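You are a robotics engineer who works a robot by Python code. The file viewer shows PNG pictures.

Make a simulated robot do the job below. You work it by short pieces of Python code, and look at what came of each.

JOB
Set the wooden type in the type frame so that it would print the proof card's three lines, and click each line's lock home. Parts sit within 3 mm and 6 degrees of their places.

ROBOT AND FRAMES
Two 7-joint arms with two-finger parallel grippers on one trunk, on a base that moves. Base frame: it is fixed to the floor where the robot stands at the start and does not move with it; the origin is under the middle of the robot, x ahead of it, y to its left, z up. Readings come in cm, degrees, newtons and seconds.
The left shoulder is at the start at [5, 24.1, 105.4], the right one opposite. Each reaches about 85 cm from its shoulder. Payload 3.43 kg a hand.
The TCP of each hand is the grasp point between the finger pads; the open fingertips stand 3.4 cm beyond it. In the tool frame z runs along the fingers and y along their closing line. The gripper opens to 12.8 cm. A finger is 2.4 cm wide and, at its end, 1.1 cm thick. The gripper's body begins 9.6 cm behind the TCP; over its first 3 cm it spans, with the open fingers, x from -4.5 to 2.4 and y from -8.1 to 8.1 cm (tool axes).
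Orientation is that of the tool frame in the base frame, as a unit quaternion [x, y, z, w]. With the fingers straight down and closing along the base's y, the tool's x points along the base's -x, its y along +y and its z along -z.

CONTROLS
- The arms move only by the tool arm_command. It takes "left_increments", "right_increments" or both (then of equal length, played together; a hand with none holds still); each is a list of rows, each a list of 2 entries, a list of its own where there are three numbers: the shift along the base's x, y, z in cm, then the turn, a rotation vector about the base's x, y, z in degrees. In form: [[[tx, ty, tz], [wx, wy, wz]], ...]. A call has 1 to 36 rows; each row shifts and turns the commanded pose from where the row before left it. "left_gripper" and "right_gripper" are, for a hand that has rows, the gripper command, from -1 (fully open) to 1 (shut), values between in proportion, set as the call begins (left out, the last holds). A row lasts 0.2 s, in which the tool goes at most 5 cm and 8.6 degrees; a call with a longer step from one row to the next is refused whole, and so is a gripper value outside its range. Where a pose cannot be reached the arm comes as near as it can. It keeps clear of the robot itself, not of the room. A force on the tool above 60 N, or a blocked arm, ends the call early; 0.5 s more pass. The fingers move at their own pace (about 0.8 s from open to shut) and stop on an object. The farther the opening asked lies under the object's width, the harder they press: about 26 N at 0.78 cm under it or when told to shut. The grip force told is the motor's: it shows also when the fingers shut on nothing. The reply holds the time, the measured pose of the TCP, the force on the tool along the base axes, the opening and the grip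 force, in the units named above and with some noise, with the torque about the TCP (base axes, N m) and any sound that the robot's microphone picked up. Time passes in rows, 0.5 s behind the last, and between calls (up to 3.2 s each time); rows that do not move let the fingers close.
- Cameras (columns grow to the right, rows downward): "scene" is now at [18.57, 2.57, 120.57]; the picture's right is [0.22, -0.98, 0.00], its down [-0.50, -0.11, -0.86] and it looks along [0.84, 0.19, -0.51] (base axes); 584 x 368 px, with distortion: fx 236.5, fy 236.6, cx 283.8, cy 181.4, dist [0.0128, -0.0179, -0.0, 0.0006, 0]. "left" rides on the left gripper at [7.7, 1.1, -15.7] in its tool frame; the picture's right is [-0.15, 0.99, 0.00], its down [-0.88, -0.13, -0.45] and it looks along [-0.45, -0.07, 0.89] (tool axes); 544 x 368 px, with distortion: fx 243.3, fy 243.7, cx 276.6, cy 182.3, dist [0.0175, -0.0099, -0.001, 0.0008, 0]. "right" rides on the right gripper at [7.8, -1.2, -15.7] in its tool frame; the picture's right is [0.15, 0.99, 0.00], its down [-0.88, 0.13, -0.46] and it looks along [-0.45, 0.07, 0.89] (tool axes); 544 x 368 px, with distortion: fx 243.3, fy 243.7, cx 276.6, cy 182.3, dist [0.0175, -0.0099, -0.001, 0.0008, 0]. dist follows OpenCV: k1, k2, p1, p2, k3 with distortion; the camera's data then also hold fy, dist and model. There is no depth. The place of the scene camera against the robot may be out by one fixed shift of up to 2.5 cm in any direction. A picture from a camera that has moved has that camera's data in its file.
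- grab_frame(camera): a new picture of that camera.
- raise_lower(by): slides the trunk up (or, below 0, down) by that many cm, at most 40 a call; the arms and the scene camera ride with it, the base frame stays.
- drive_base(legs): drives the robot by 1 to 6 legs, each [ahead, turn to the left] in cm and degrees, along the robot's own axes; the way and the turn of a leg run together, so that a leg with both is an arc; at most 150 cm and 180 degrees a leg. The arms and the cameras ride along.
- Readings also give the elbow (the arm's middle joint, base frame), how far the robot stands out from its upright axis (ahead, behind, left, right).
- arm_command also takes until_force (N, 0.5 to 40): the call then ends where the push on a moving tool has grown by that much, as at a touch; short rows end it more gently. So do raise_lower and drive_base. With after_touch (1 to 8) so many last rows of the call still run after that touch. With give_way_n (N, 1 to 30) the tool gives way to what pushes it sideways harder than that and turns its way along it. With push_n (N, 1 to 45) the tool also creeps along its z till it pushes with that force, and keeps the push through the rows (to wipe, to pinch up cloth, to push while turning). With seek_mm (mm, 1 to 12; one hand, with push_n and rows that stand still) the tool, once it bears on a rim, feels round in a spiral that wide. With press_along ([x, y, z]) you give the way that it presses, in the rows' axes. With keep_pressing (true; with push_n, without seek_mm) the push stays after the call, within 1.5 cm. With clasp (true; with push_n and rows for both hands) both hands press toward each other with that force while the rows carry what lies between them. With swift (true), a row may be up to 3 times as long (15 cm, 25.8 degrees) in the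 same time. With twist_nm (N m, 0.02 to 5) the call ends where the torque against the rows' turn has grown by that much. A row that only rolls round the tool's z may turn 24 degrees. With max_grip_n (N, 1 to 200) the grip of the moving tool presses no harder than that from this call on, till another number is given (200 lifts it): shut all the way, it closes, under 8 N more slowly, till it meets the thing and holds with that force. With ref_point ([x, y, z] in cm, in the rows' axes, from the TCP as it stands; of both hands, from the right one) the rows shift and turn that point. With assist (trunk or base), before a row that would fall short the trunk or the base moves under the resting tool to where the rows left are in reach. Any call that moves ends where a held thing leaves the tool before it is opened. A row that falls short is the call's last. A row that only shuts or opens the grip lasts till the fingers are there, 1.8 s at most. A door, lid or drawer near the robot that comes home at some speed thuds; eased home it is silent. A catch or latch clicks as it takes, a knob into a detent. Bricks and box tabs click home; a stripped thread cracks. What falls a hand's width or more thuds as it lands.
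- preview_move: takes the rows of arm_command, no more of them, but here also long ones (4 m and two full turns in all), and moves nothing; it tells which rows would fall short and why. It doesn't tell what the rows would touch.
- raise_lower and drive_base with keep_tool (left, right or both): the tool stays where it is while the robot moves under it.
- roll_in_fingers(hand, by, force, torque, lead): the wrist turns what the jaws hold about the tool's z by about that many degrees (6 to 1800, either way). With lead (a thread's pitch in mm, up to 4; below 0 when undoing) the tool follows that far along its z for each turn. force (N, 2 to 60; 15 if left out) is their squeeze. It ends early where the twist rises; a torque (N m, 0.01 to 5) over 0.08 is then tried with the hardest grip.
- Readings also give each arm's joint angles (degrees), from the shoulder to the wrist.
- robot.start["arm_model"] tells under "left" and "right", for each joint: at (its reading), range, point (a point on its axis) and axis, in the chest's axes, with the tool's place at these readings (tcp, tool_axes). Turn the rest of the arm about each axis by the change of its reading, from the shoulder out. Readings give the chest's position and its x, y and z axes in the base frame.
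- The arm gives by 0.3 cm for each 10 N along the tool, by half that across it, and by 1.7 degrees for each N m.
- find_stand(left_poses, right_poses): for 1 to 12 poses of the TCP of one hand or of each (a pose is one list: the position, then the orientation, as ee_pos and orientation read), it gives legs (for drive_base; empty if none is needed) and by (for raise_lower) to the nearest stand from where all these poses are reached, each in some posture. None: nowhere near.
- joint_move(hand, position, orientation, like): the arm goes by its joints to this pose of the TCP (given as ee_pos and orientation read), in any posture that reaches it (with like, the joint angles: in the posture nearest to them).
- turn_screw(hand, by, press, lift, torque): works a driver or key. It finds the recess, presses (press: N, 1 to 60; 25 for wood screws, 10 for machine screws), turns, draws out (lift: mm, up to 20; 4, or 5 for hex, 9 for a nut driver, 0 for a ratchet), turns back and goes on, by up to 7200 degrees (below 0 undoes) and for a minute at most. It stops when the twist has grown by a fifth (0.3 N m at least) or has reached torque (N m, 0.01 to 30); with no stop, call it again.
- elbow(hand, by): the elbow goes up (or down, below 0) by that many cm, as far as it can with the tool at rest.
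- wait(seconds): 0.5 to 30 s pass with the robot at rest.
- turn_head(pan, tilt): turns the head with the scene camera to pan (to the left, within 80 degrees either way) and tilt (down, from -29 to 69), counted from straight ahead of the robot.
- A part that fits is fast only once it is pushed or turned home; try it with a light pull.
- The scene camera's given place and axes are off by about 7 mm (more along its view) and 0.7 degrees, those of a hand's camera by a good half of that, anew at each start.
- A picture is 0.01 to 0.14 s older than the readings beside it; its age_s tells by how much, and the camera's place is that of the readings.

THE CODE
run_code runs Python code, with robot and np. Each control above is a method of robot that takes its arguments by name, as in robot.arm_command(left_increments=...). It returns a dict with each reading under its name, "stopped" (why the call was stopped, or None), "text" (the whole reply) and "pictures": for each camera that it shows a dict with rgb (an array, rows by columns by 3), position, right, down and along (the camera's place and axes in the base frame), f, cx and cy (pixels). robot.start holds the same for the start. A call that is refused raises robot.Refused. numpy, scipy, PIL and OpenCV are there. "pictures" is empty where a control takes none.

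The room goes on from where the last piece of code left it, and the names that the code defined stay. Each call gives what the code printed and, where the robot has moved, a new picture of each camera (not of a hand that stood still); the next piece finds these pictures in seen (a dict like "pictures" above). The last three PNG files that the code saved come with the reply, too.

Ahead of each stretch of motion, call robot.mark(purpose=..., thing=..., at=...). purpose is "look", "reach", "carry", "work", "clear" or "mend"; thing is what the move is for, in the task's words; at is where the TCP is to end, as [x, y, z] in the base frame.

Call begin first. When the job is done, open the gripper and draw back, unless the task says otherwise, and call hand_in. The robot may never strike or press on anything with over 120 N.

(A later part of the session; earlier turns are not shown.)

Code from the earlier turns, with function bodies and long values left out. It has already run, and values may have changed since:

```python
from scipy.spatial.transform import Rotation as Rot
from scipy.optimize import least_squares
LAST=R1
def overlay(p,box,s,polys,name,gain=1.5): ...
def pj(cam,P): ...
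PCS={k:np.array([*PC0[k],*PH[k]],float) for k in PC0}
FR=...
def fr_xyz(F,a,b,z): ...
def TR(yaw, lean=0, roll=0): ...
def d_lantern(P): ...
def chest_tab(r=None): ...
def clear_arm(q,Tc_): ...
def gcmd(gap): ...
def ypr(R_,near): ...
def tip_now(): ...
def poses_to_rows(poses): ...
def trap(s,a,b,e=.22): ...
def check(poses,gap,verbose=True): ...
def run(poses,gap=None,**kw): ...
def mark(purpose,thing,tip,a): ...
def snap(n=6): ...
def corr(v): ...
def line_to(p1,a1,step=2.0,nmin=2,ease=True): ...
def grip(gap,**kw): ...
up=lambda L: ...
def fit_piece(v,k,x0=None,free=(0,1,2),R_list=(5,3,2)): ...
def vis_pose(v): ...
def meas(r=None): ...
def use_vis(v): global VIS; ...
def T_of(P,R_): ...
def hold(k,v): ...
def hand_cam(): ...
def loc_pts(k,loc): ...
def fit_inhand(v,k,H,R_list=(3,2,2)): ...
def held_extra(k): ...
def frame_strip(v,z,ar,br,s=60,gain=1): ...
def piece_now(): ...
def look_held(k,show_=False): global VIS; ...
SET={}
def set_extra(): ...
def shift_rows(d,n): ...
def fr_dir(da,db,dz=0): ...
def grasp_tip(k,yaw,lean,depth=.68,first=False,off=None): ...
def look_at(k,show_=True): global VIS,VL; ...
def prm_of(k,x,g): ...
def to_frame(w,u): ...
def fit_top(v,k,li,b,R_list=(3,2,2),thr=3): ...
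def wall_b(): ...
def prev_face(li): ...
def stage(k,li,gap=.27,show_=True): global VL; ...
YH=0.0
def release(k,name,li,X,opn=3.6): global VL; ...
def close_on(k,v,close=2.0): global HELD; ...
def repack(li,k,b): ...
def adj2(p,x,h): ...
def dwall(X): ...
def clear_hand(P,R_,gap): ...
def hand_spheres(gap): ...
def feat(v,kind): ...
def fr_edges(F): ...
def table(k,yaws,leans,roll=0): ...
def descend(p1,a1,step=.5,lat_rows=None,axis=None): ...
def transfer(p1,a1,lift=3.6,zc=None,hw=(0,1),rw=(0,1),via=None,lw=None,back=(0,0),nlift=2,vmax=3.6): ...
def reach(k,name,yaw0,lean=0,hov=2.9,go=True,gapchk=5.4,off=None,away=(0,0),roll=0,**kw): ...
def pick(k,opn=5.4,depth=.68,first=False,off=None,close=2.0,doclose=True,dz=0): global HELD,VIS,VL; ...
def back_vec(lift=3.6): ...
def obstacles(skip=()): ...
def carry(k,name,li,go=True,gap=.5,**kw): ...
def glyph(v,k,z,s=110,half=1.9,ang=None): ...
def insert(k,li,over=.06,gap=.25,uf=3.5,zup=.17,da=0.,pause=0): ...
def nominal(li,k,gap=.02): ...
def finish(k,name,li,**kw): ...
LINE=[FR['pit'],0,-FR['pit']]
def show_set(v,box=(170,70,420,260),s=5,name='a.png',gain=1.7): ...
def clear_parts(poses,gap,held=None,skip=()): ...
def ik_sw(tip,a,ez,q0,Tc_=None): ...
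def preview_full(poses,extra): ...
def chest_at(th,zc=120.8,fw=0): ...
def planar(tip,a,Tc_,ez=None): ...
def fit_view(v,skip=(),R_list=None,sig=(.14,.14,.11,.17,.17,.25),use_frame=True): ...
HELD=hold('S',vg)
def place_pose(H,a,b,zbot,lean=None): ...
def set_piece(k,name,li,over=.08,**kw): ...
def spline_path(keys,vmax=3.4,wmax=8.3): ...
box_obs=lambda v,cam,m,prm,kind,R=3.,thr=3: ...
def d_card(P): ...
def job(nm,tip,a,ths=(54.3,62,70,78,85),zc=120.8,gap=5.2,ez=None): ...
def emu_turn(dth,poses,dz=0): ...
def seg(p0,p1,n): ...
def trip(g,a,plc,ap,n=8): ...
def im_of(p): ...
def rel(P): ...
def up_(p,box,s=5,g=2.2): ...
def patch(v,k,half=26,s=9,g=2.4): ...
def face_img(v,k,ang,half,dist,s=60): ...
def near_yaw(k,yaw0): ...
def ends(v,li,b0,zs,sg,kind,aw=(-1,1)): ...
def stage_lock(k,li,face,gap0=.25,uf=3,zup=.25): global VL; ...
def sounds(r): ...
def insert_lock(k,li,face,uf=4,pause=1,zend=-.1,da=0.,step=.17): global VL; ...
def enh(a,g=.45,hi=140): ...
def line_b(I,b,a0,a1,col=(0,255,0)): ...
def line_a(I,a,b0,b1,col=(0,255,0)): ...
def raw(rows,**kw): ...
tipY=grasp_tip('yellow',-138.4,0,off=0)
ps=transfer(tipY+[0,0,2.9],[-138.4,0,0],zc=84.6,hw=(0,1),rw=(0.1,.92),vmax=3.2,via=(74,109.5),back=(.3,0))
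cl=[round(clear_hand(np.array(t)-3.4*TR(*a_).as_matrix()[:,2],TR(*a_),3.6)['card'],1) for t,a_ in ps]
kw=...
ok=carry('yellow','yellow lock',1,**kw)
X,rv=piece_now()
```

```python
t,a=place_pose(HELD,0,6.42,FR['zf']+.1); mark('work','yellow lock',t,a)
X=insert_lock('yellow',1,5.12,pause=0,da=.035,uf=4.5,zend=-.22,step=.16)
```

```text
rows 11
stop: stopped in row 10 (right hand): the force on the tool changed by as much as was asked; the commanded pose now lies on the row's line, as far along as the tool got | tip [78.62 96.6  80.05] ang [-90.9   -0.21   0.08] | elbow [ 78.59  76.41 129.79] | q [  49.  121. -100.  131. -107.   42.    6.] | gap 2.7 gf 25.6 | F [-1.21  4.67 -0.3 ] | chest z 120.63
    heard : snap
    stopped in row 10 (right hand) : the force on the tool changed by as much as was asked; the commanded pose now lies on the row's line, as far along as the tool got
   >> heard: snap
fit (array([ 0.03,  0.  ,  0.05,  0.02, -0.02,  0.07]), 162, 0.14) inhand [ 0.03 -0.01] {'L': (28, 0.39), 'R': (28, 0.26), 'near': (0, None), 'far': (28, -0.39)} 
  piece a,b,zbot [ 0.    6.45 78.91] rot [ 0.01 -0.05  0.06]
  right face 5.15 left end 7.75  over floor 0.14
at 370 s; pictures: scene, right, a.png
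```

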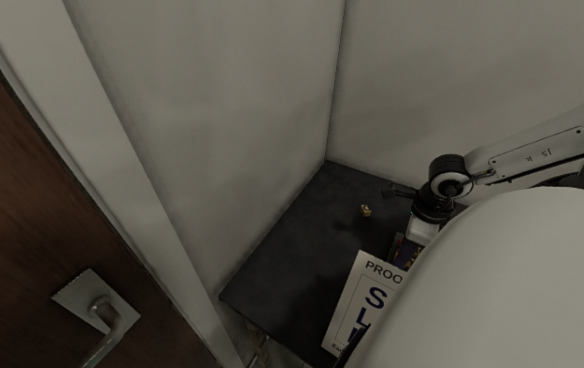

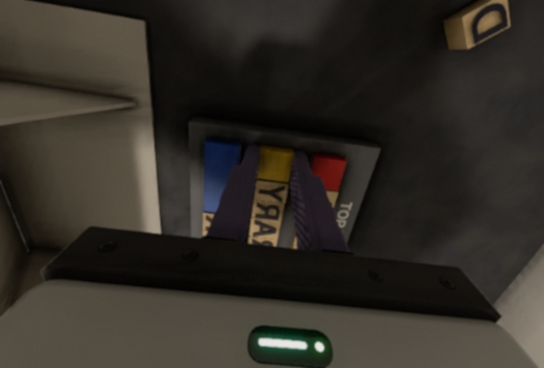

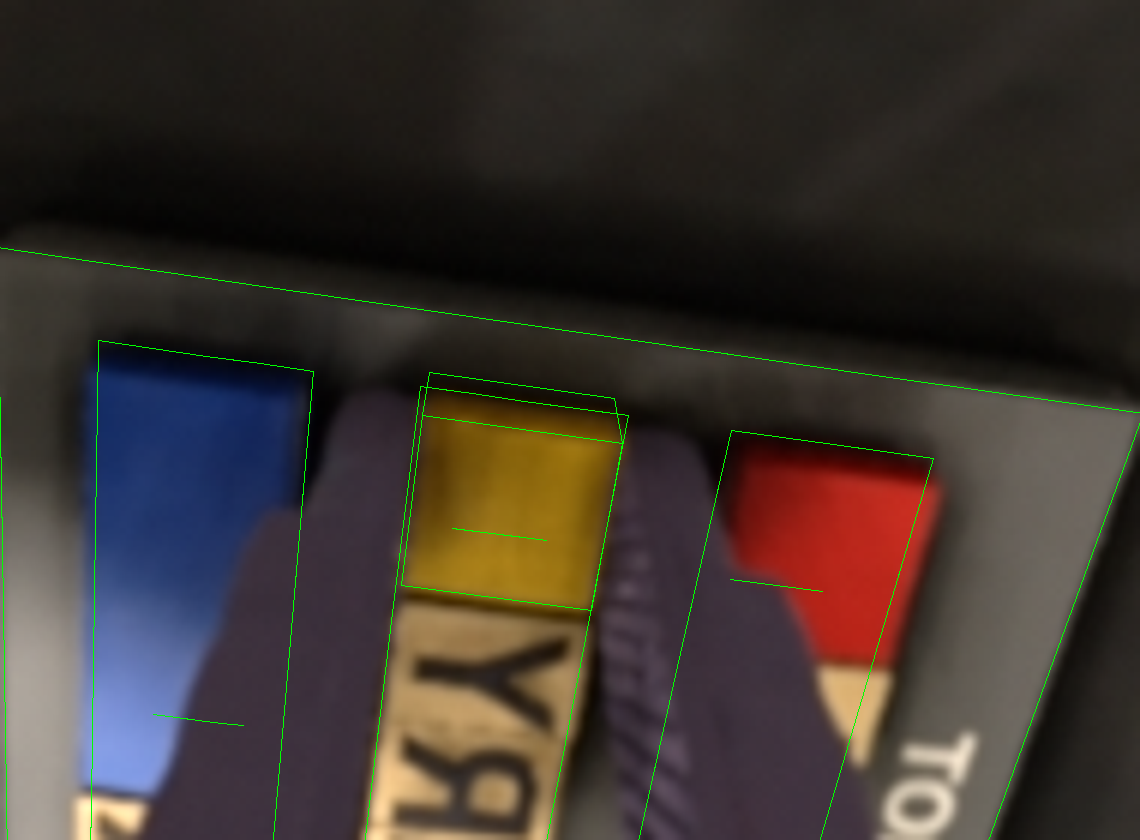

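```python
r=raw(up([.05,.05,.04,.04,.04,.04,.04]),until_force=3.5); v,X,rv,d=look_held('yellow')
if r['stopped'] and X[2]<FR['zf']+.2:
    print(release('yellow','yellow lock',1,X)); vYel=VL
```

```text
stop: stopped in row 4 (right hand): the force | tip [78.62 96.61 80.05] [-90.9   -0.28   0.23] | gap 2.7 gf 25.4 | F [2.24 2.69 0.2 ] mean None
fit (array([ 0.03,  0.  ,  0.05,  0.01, -0.01,  0.09]), 164, 0.15) inhand [ 0.03 -0.01] {'L': (28, 0.38), 'R': (28, 0.28), 'near': (0, None), 'far': (28, -0.39)} 
  piece a,b,zbot [-0.    6.45 78.91] rot [-0.01 -0.14  0.06]
grip: stop None tip [78.59 96.27 80.13] [-90.9   -0.18   0.19] gap 3.59 gf 0.0 F [-0.03  0.42  0.  ]
    left_mean force : [0.06, 0.04, 0.21]
    right_mean force : [1.7, 0.23, -0.1]
    heard : pop, pop
tip read [78.59 96.27 80.13] [-90.9   -0.18   0.19] seen [78.51 96.3  80.06] [-90.71  -0.12   0.11]
True
at 372 s; pictures: scene, right, a.png
```

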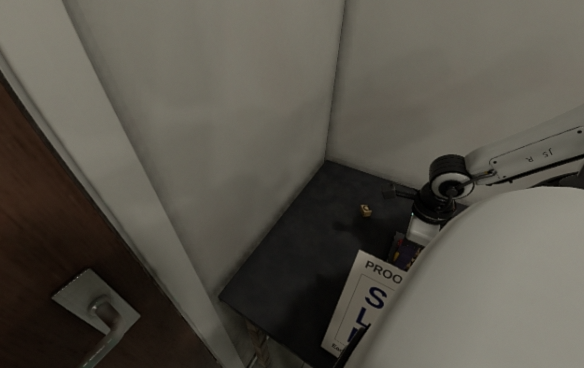

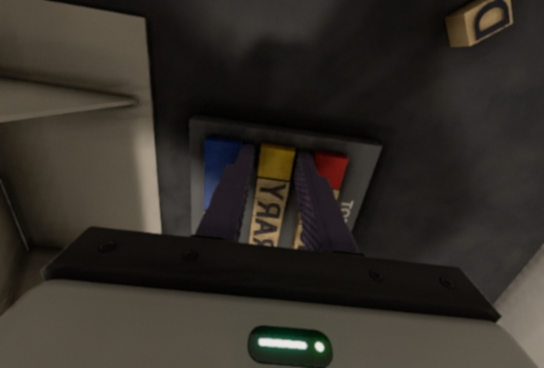

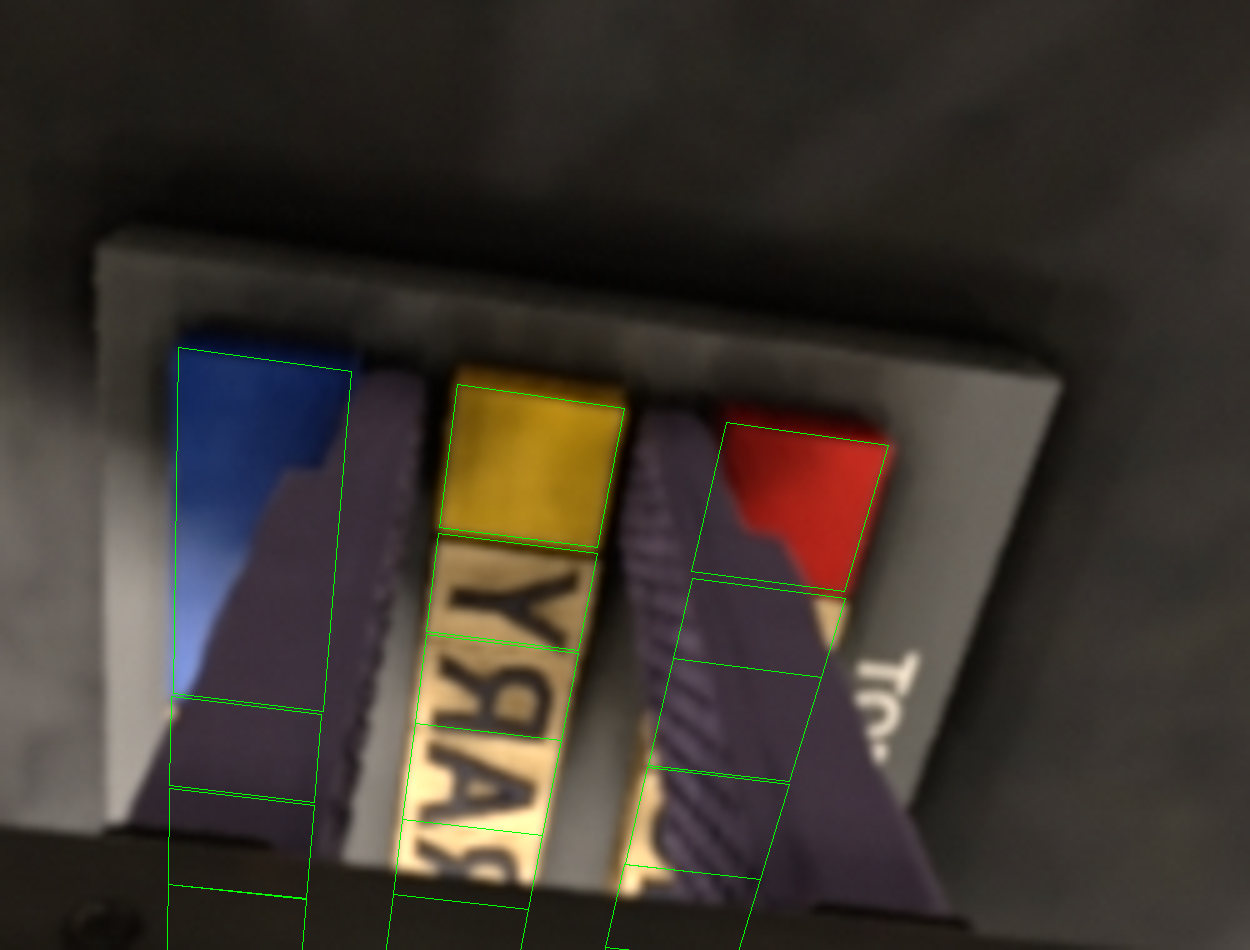

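```python
print(LAST['text'][-700:])
vpre_=v; vp=snap(20); vp['extra']=set_extra(); print(fit_view(vp))
cam=hand_cam()
def bp(px,py,x0):
    f=lambda yz:(pj(cam,np.array([[x0,yz[0],yz[1]]]))[0]-[px,py]); return least_squares(f,[0,2.]).x
# outline of the fingers
a=vp['rgb']; pur=(a[...,2]-a[...,1])
for y in range(144,192,3):
    row=pur[y]; print(y,' '.join('%2d'%min(99,max(-9,t)) for t in row[220:258:2]),'|',' '.join('%2d'%min(99,max(-9,t)) for t in row[292:334:2]))
overlay(vp,(200,125,355,215),8,[pj(cam,np.array([[1.2,sg*1.8,3.4],[1.2,sg*2.9,3.4],[1.2,sg*2.9,2.7],[1.2,sg*2.9,0],[1.2,sg*1.8,0]])) for sg in (1,-1)]+[pj(cam,np.array([[1.2,sg*2.9,2.7],[1.2,sg*3.11,2.7],[-1.2,sg*3.11,2.7],[-1.2,sg*2.9,2.7]])) for sg in (1,-1)],'a.png',2.6)
overlay(vpre_,(200,125,355,215),8,[],'b.png',2.6)
```

```text
3]
right_ee_pos: [124.16, 4.93, 83.53]
right_orientation: [0.938, 0.347, 0.002, 0.001]
right_force: [0.3, 0.3, 0.0]
right_mean force: [1.7, 0.23, -0.1]
right_torque: [0.02, 0.03, 0.02]
right_finger_gap: 3.59
right_grasp_force: 0.0
right_joint angles: [49.1, 120.8, -100.2, 130.9, -107.2, 42.3, 6.6]
right_elbow: [109.01, -8.26, 129.71]
right joints allow a turn about the tool's z of: [170.0, -250.0]
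trunk travel left (down, up): [-37.8, 2.3]
robot x, y, heading: [87.16, 39.28, 31.5]
stands out: [28.0, 28.0, 48.0, 57.6]
chest position: [87.32, 39.17, 120.63]
chest axes: [[0.8537, 0.5208, 0.0], [-0.5208, 0.8537, 0.0], [0.0, 0.0, 1.0]]
head pan, tilt: [-48.1, 42.0]
heard: pop, pop
stops so far: 1
(array([-0.08,  0.15,  0.04,  0.03,  0.06,  0.19]), 155, 0.2)
144 30 30 29 28 28 27 26 26 24 21 17  9  2  2  2  1  1  0  0 | -3 -4 -4 -4 -4 -4 -4 -3 -3 -4 -3 -3 -3 -3 -3 -3 -3 -3 -3 -3 -4
147 30 29 28 28 28 27 27 25 24 22 15  8  5  4  4  4  3  2  0 | -9 -9 -4 -2 -3 -3 -2 -2 -2 -2 -3 -2 -2 -2 -2 -2 -2 -2 -2 -3 -3
150 29 28 27 27 27 26 25 23 21 17  9  5  5  5  5  4  4  1  0 | -9 -9 -4 -1 -1 -1  0  0 -1 -1 -1 -1 -1 -1 -1 -1 -2 -2 -2 -1 -2
153 28 27 26 26 26 25 23 21 18 11  6  6  5  5  5  5  3  0  0 | -9 -9 -4 -1  0  2  2  2  1  0  0 -1  0  0 -1 -1 -1 -1 -1 -1 -1
156 28 27 26 26 25 24 22 20 15  8  5  5  5  5  5  5  3  0  0 | -9 -9 -2  0  1  3  3  4  4  3  0  0 -1 -2 -2 -2 -2 -2 -2 -2 -2
159 27 27 26 25 24 23 21 17 10  6  5  5  6  5  5  5  3  1 -1 | -9 -9  0  2  2  3  4  5  5  4  2  0 -1 -2 -2 -3 -3 -4 -4 -4 -5
162 27 27 26 23 21 19 18 13  7  5  5  6  6  6  6  5  3  1 -1 | -9 -2  0  2  4  4  5  5  5  5  4  1 -1 -2 -2 -3 -4 -4 -4 -4 -5
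165 27 27 24 15  8  7  7  7  6  6  5  6  6  6  5  4  2  0 -3 | -9 -2  2  4  5  5  5  5  5  5  4  2  0 -2 -3 -4 -4 -5 -5 -5 -6
168 28 25 18  8  6  5  5  6  5  5  5  5  5  6  5  4  2  0 -7 | -9 -1  2  3  5  5  5  5  5  5  5  4  0 -2 -3 -4 -5 -5 -5 -5 -6
171 27 19  9  5  6  5  5  6  5  5  6  6  6  5  4  2  1 -1 -9 | -9  0  3  4  4  5  5  5  5  5  5  5  3  0 -4 -4 -5 -5 -6 -6 -6
174 22 12  6  5  6  6  6  6  6  6  6  6  6  5  4  2  0 -1 -9 | -2  2  3  4  5  6  6  5  5  5  5  5  4  1 -2 -3 -4 -5 -5 -6 -6
177 17  8  6  6  6  6  6  6  6  6  6  6  5  5  4  1 -1 -2 -7 | -1  2  3  5  6  7  6  5  5  5  5  5  5  4  4  3  2  0 -4 -5 -6
180 12  7  6  6  6  6  6  6  6  6  6  6  6  5  3  0 -1 -2 -9 | -1  2  4  5  6  6  6  5  5  5  5  6  5  6  6  6  5  4  0 -5 -6
183  8  6  6  6  6  6  6  6  6  6  6  6  6  4  3  0 -1 -3 -9 |  0  2  5  5  5  6  6  5  5  5  6  5  5  5  6  6  6  5  3 -1 -5
186  6  6  6  6  6  6  6  6  6  6  6  6  6  5  3  0 -1 -4 -9 | -1  0  3  4  4  5  5  5  5  6  6  6  6  6  6  6  6  6  5  2 -2
189  6  6  6  6  6  6  6  6  6  6  6  5  5  3  1 -1 -2 -6 -9 | -1 -1  2  4  5  6  6  6  6  6  5  5  6  6  6  6  6  6  5  4 -3
at 372 s; pictures: a.png, b.png
```

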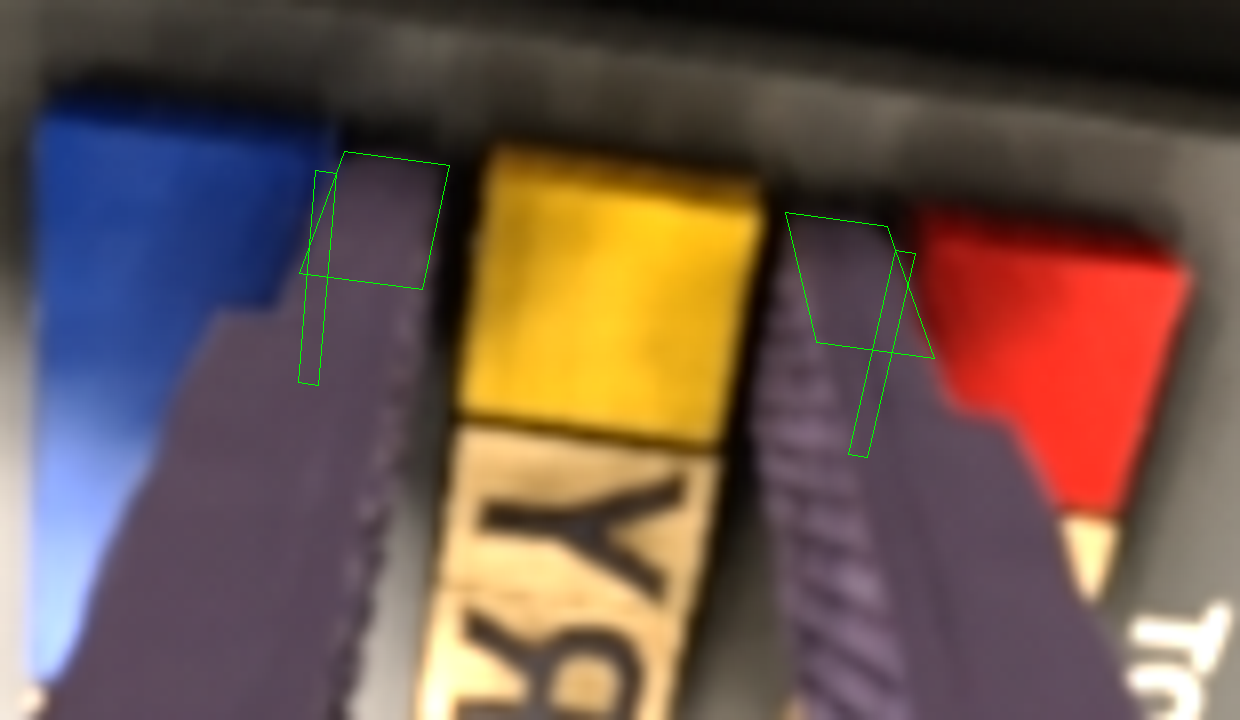

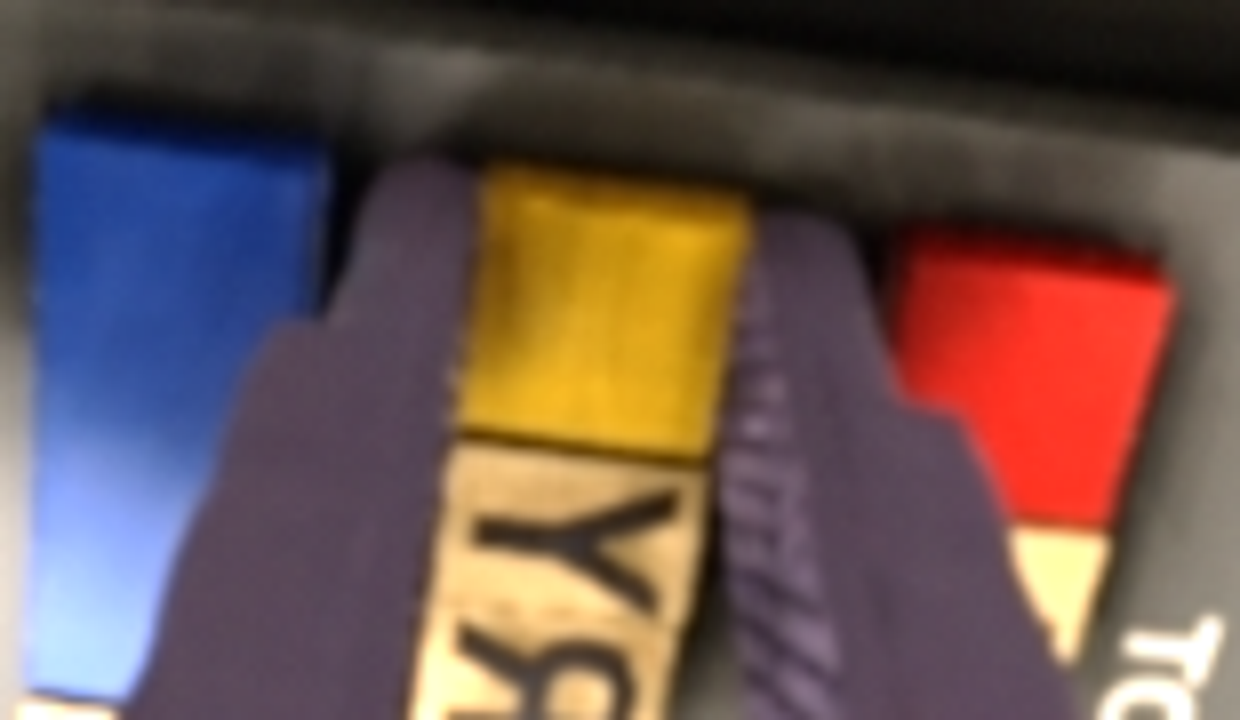

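```python
VIS=(LAST,vis_pose(vp)); t,a=tip_now(); print(t,a)
aF=np.array([FR['th']-90,0,0]); tR=fr_xyz(FR,4.53,6.45,80.3); mark('mend','red lock',tR,aF)
h=fr_xyz(FR,4.53,6.45,81.3)
poses=[(t+[0,0,.08],a),(t+[0,0,.5],a),(t+[0,0,1.3],a)]+[(np.r_[(t+(h-t)*f)[:2],z],aF) for f,z in ((.08,81.9),(.35,82.1),(.68,82.05),(.92,81.85),(1,81.55),(1,81.35),(1,81.3))]
ok,mins,pv=check(poses,3.3); print(clear_parts(poses[2:],3.25))
if ok:
    r=run(poses,3.25); sounds(r)
    v=snap(12); v['extra']=set_extra(); print(fit_view(v)); use_vis(v); t,a=tip_now(); print('tip a,b',to_frame(*t[:2])); show_set(v); VL=v
```

```text
[78.51 96.3  80.06] [-90.72  -0.12   0.11]
10 rows {'wall': (22.6, 9), 'card': (7.6, 0), 'lant': (27.3, 2), 'awall': (23.4, 8), 'acard': (11.6, 0), 'alant': (17.4, 0), '-err': (-0.0, 9)} q_end [ 50. 122. -97. 123. -95.  44.  -7.] elbow [ 78.1   76.08 129.99] | every row is in reach
(0.44, 'L2', 7)
stop: None | tip [83.08 96.47 81.42] ang [-90.9   -0.18   0.19] | elbow [ 78.06  76.28 130.13] | q [ 49. 122. -96. 123. -95.  44.  -7.] | gap 3.28 gf 0.1 | F [ 0.01 -0.14 -0.2 ] | chest z 120.63
(array([ 0.04,  0.06, -0.09,  0.03, -0.03, -0.03]), 128, 0.14)
tip read [83.08 96.47 81.42] [-90.9   -0.18   0.19] seen [83.16 96.42 81.33] [-90.78  -0.03   0.1 ]
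tip a,b (np.float64(4.602518679111153), np.float64(6.567980722744856))
at 374 s; pictures: scene, right, a.png
```

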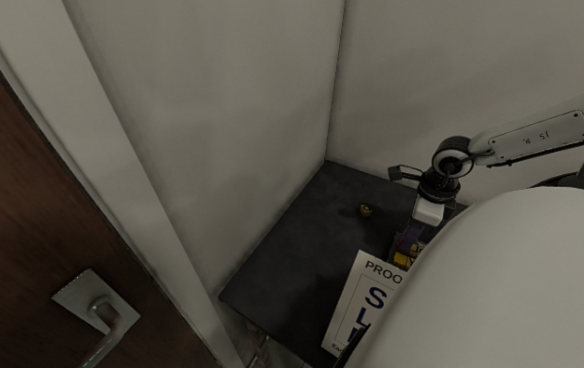

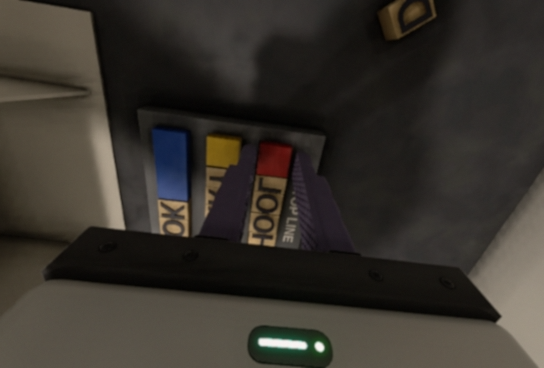

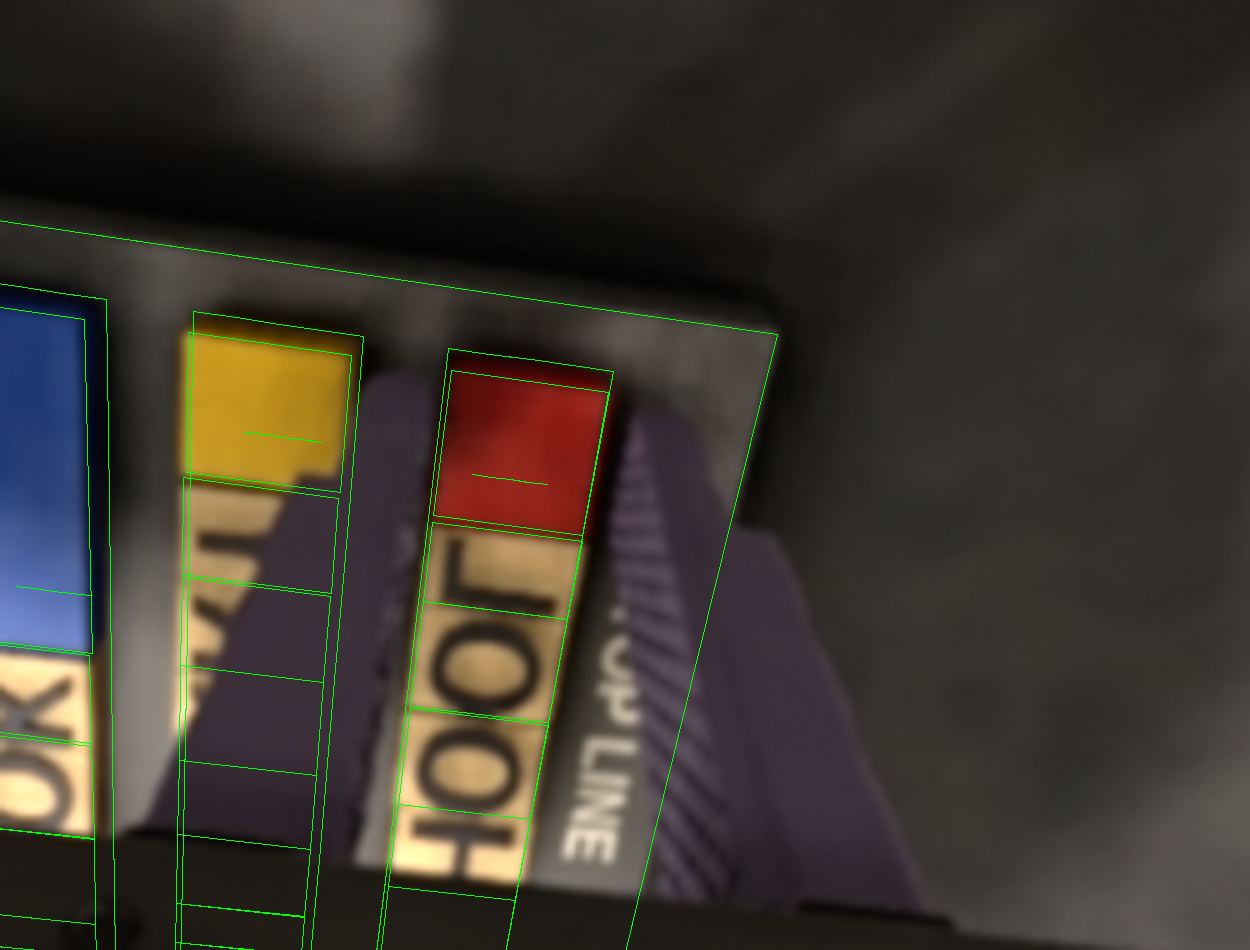

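```python
def straddle(k,a_,b_,z=80.28):
    global VL
    tip=fr_xyz(FR,a_,b_,z); r=run(descend(tip,aF,step=.22,lat_rows=2),until_force=2.5); sounds(r)
    v=snap(12); v['extra']=set_extra(); print(fit_view(v)); use_vis(v); t,a=tip_now(); print('tip a,b',to_frame(*t[:2])); show_set(v); VL=v; return r
r=straddle('red',4.56,6.5)
```

```text
stop: None | tip [83.05 96.34 80.36] ang [-90.9   -0.18   0.19] | elbow [ 78.87  76.52 129.79] | q [ 48. 120. -97. 122. -96.  42.  -6.] | gap 3.28 gf 0.0 | F [ 0.08 -0.21 -0.6 ] | chest z 120.63
(array([ 0.13, -0.01,  0.1 , -0.05, -0.09,  0.09]), 124, 0.15)
tip read [83.05 96.34 80.36] [-90.9   -0.18   0.19] seen [83.07 96.33 80.32] [-90.79  -0.04   0.16]
tip a,b (np.float64(4.520690497220605), np.float64(6.473503355214319))
at 375 s; pictures: scene, right, a.png
```

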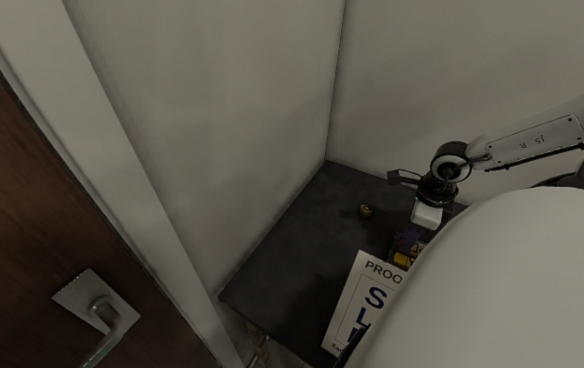

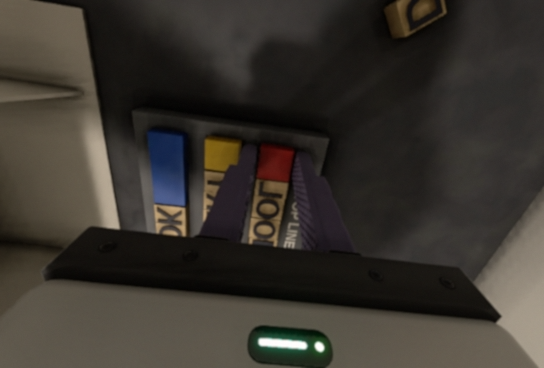

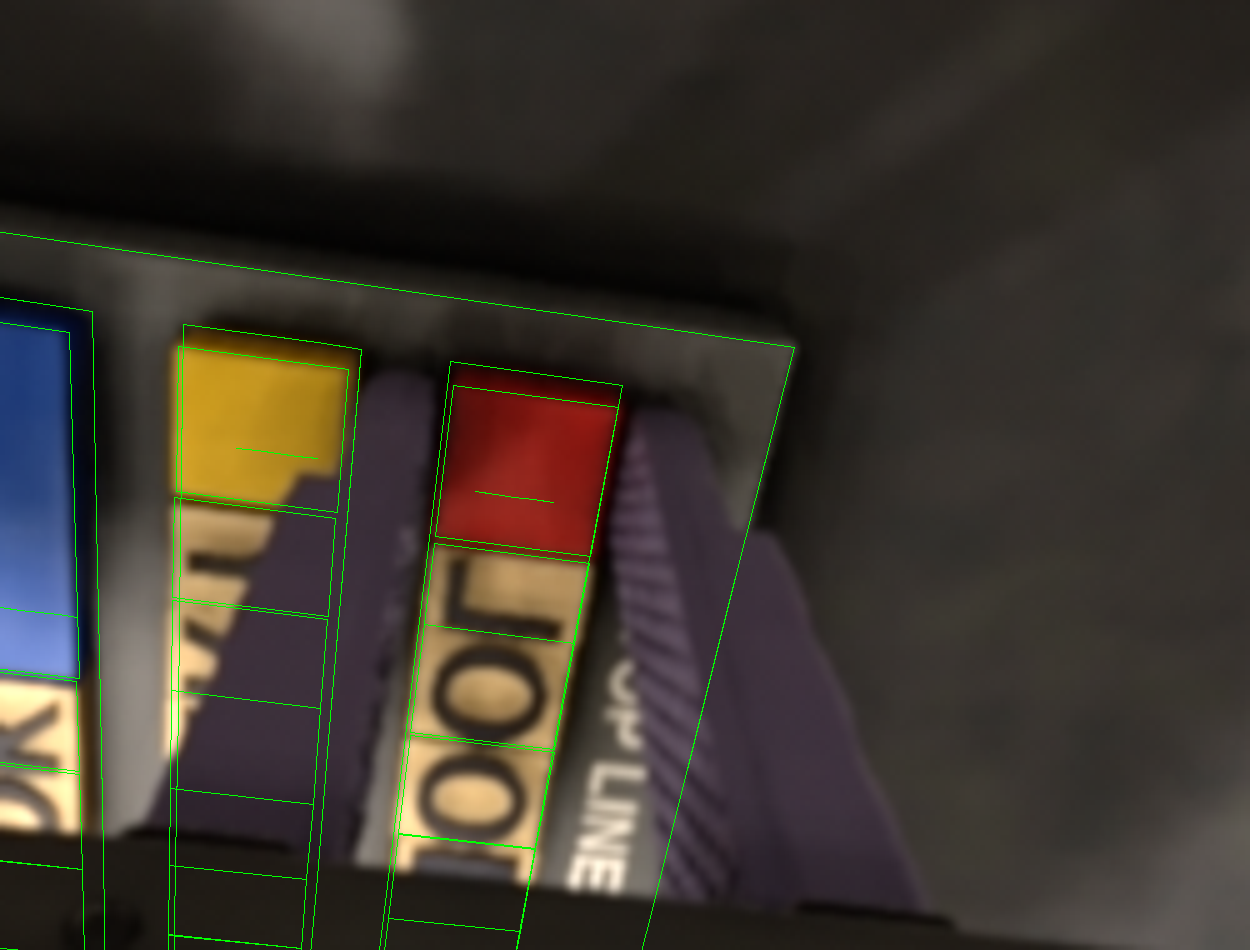

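```python
def regrip(k,li,b,close=2.25):
    global HELD
    r=grip(close); sounds(r); v=snap(); v['extra']=set_extra(); fit_view(v); use_vis(v)
    P,R_=vis_pose(v); Tp=T_of(fr_xyz(FR,LINE[li],b,FR['zf']+.06),Rot.from_euler('z',FR['th'],degrees=True)); H=np.linalg.inv(T_of(P,R_))@Tp
    sg=np.sign(H[1,0]); zc=H[:3,2].copy(); zc[1]=0; zc/=np.linalg.norm(zc); xc=np.array([0,sg,0.]); H[:3,:3]=np.c_[xc,np.cross(zc,xc),zc]; H[1,3]=YH; HELD=H; print('held',H[:3,3]); return r
r=regrip('red',0,6.34)
if 2.55<r['right_finger_gap']<2.9 and r['right_grasp_force']>8:
    keepS=SET.pop('red')
    r=raw(up([.04,.05,.05,.05,.06,.1,.18,.26,.28,.2,.08]),until_force=3); v,X,rv,d=look_held('red',True)
```

```text
grip: stop None tip [83.06 96.33 80.35] [-90.9   -0.18   0.19] gap 2.72 gf 15.5 F [-0.21  1.12  0.2 ]
    left_mean force : [0.24, -0.15, 0.0]
    right_mean force : [-0.14, 0.01, 0.06]
tip read [83.06 96.33 80.35] [-90.9   -0.18   0.19] seen [83.07 96.32 80.25] [-90.79  -0.04   0.15]
held [-0.13  0.    4.81]
stop:  | tip [83.06 96.38 81.72] [-90.9   -0.18   0.19] | gap 2.72 gf 15.1 | F [-0.36  0.05  1.  ] mean None
fit (array([-0.07, -0.05, -0.23, -0.04,  0.05,  0.08]), 128, 0.16) inhand [-0.   -0.03] {'L': (31, 0.57), 'R': (31, -0.03), 'near': (27, -0.58), 'far': (28, -0.54)} 
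  piece a,b,zbot [ 4.47  6.36 80.16] rot [-0.03 -0.11  0.01]
at 379 s; pictures: scene, right, a.png
```

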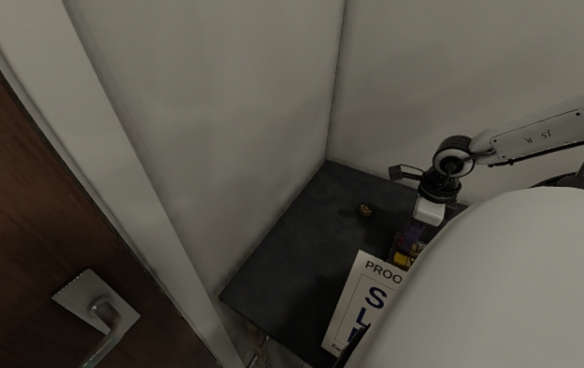

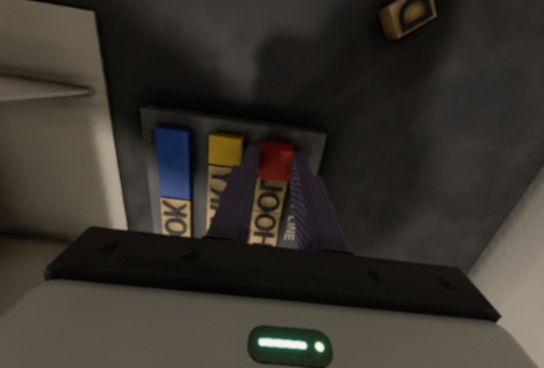

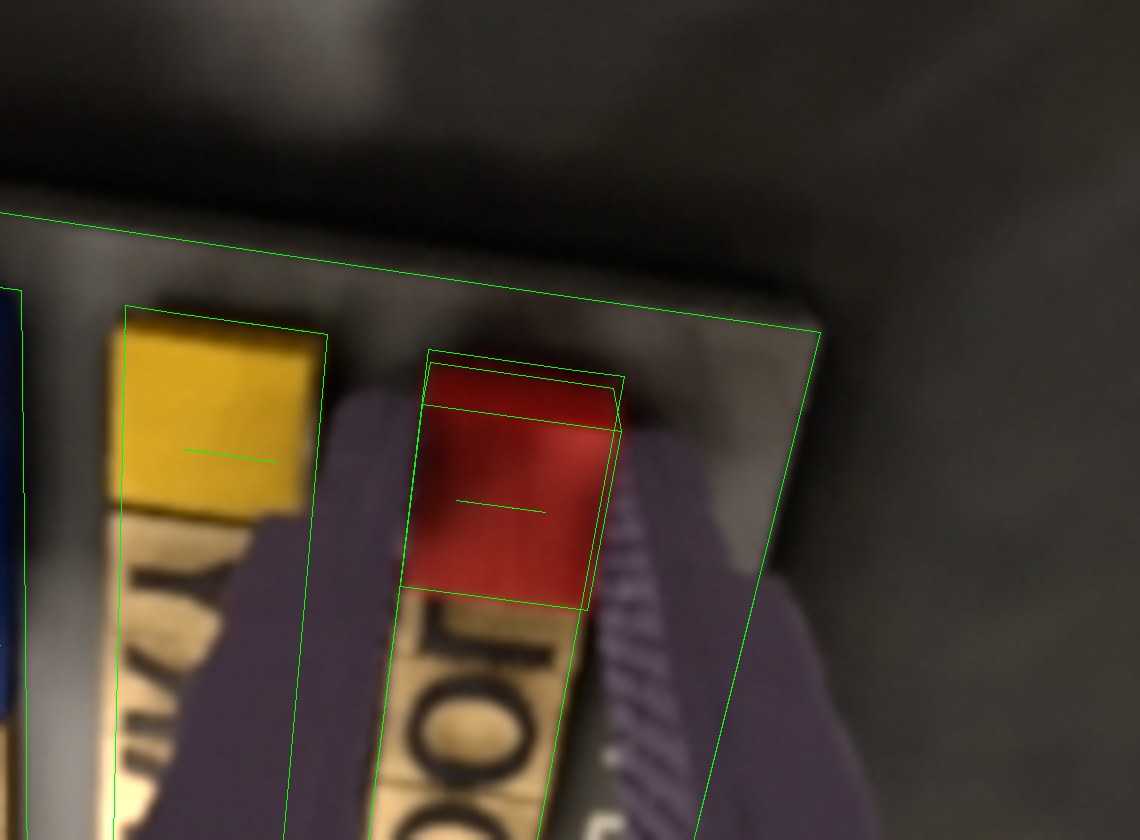

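```python
X=insert_lock('red',0,4.95,pause=0,da=.02,uf=4.5,zend=-.22,step=.16)
```

```text
rows 12
stop: stopped in row 12 (right hand): the force on the tool changed by as much as was asked; the commanded pose now lies on the row's line, as far along as the tool got | tip [83.13 96.22 80.3 ] ang [-90.9   -0.18   0.19] | elbow [ 78.8   76.38 129.44] | q [ 50. 120. -98. 122. -97.  42.  -6.] | gap 2.72 gf 14.9 | F [-1.25 -0.36 -1.2 ] | chest z 120.69
    heard : snap
    stopped in row 12 (right hand) : the force on the tool changed by as much as was asked; the commanded pose now lies on the row's line, as far along as the tool got
   >> heard: snap
fit (array([-0.05,  0.1 ,  0.04,  0.  ,  0.01,  0.09]), 125, 0.17) inhand [ 0.   -0.03] {'L': (29, 0.59), 'R': (29, -0.04), 'near': (0, None), 'far': (28, -0.35)} 
  piece a,b,zbot [ 4.51  6.34 78.83] rot [ 0.03 -0.05  0.01]
  right face 4.93 left end 7.74  over floor 0.06
at 382 s; pictures: scene, right, a.png
```

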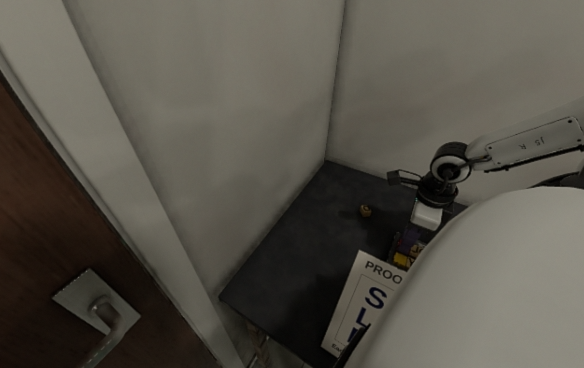

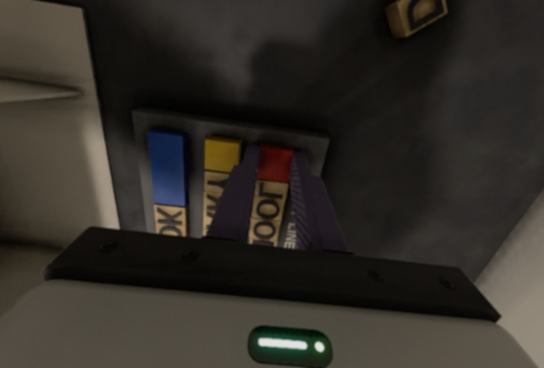

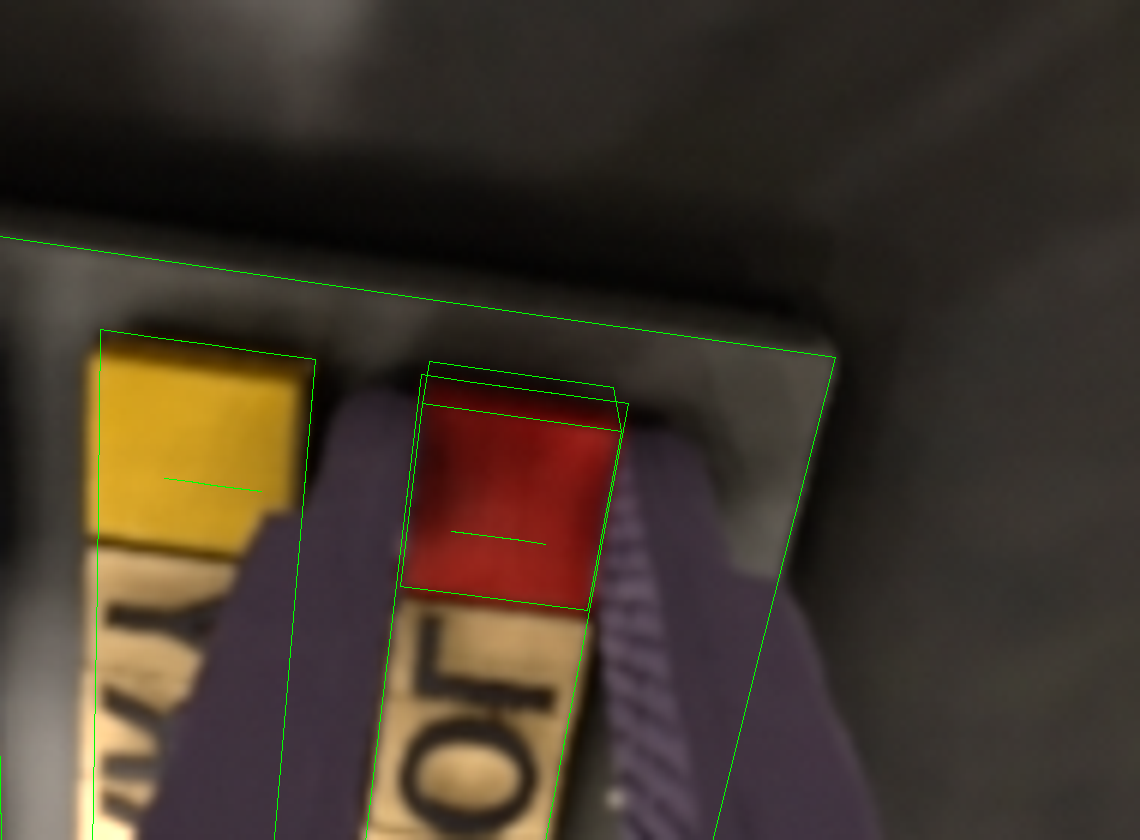

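```python
r=raw(up([.05,.05,.04,.04,.04,.04,.04]),until_force=3); v,X,rv,d=look_held('red')
if r['stopped'] and X[2]<FR['zf']+.2 and 'heard' not in r:
    r=grip(3.1); sounds(r); SET['red']=(0,float(X[1]))
    v=snap(12); v['extra']=set_extra(); print(fit_view(v)); use_vis(v); t,a=tip_now(); print('tip a,b',to_frame(*t[:2])); show_set(v); VL=v
```

```text
stop: stopped in row 2 (right hand): the force | tip [83.13 96.22 80.3 ] [-90.9   -0.18   0.19] | gap 2.72 gf 15.5 | F [-0.95  0.44 -0.1 ] mean None
fit (array([-0.06,  0.1 ,  0.04, -0.  ,  0.01,  0.08]), 125, 0.17) inhand [-0.   -0.03] {'L': (30, 0.57), 'R': (29, 0.01), 'near': (0, None), 'far': (28, -0.37)} 
  piece a,b,zbot [ 4.5   6.34 78.83] rot [ 0.01 -0.06  0.  ]
grip: stop None tip [83.24 96.26 80.35] [-90.9   -0.18   0.19] gap 3.13 gf 0.0 F [ 0.18 -0.7  -0.6 ]
    left_mean force : [-0.06, -0.09, -0.04]
    right_mean force : [-0.37, -0.1, 0.15]
(array([ 0.06,  0.07,  0.01,  0.03, -0.06,  0.15]), 122, 0.15)
tip read [83.24 96.26 80.35] [-90.9   -0.18   0.19] seen [83.2  96.28 80.26] [-90.79  -0.03   0.15]
tip a,b (np.float64(4.6437234394570455), np.float64(6.430118533407086))
at 383 s; pictures: scene, right, a.png
```

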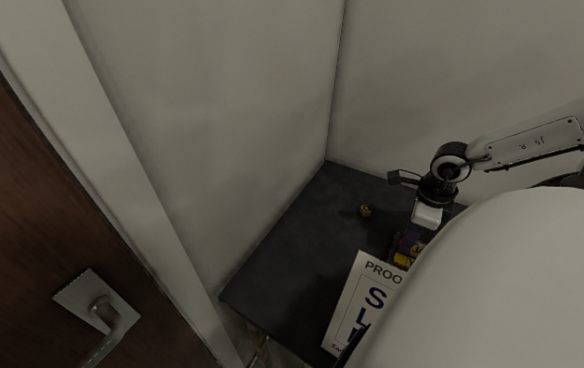

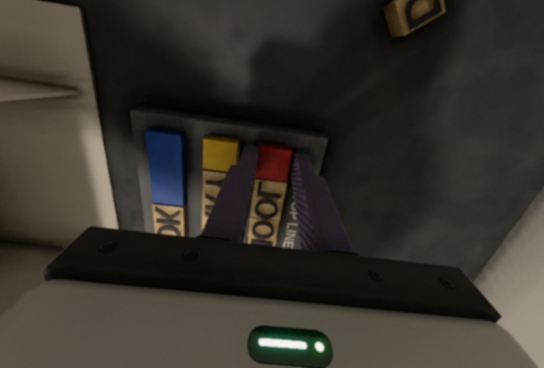

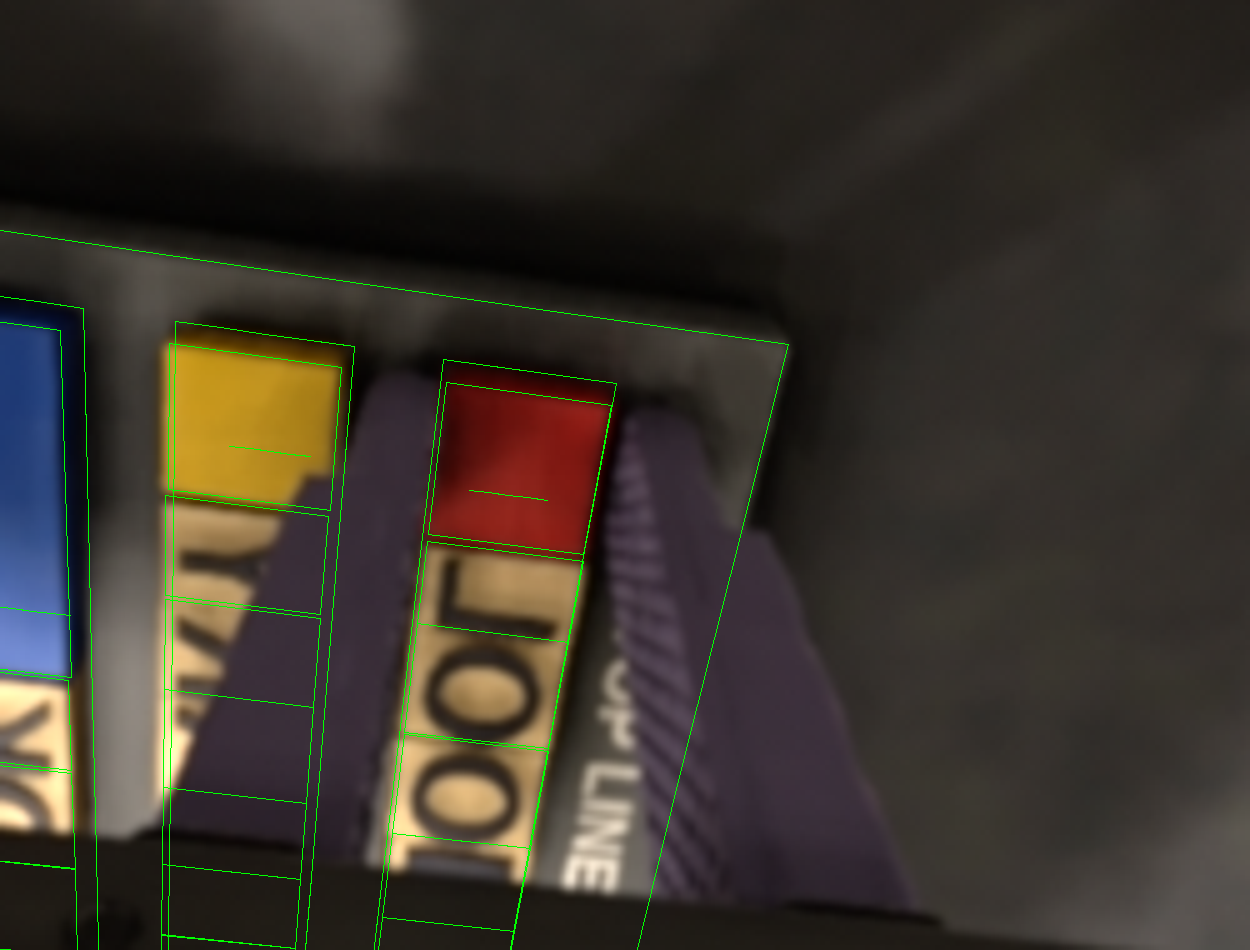

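```python
t,a=tip_now(); tB=fr_xyz(FR,-4.56,3.7,80.3); mark('mend','blue lock',tB,aF); h=fr_xyz(FR,-4.56,3.7,81.5); d_=fr_dir(-.07,0)
poses=[(t+d_+[0,0,z],a) for z in (.06,.25,.55,1.0,1.6)]+[(np.r_[(t+(h-t)*f)[:2],z],aF) for f,z in ((.08,82.35),(.28,82.6),(.53,82.65),(.78,82.5),(.94,82.2),(1,81.85),(1,81.6),(1,81.5))]
ok,mins,pv=check(poses,3.5); print(clear_parts(poses[3:],3.13))
if ok:
    r=run(poses); sounds(r)
    v=snap(12); v['extra']=set_extra(); print(fit_view(v)); use_vis(v); t,a=tip_now(); print('tip a,b',to_frame(*t[:2])); show_set(v); VL=v
```

```text
13 rows {'wall': (22.6, 4), 'card': (3.5, 12), 'lant': (25.3, 12), 'awall': (23.3, 0), 'acard': (9.1, 12), 'alant': (17.4, 12), '-err': (-0.0, 12)} q_end [  50.  127. -105.  141. -116.   42.   13.] elbow [ 76.42  74.33 131.41] | every row is in reach
(0.53, 'L2', 1)
stop: None | tip [73.96 93.78 81.61] ang [-90.9    0.2   -0.44] | elbow [ 76.53  74.54 131.5 ] | q [  49.  127. -104.  141. -115.   42.   12.] | gap 3.13 gf 0.1 | F [-0.27 -0.16  0.3 ] | chest z 120.75
(array([ 0.03,  0.05, -0.03,  0.02, -0.01, -0.  ]), 55, 0.15)
tip read [73.96 93.78 81.61] [-90.9    0.2   -0.44] seen [74.01 93.75 81.52] [-90.79   0.07  -0.39]
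tip a,b (np.float64(-4.509113647428761), np.float64(3.7730031181159203))
at 386 s; pictures: scene, right, a.png
```

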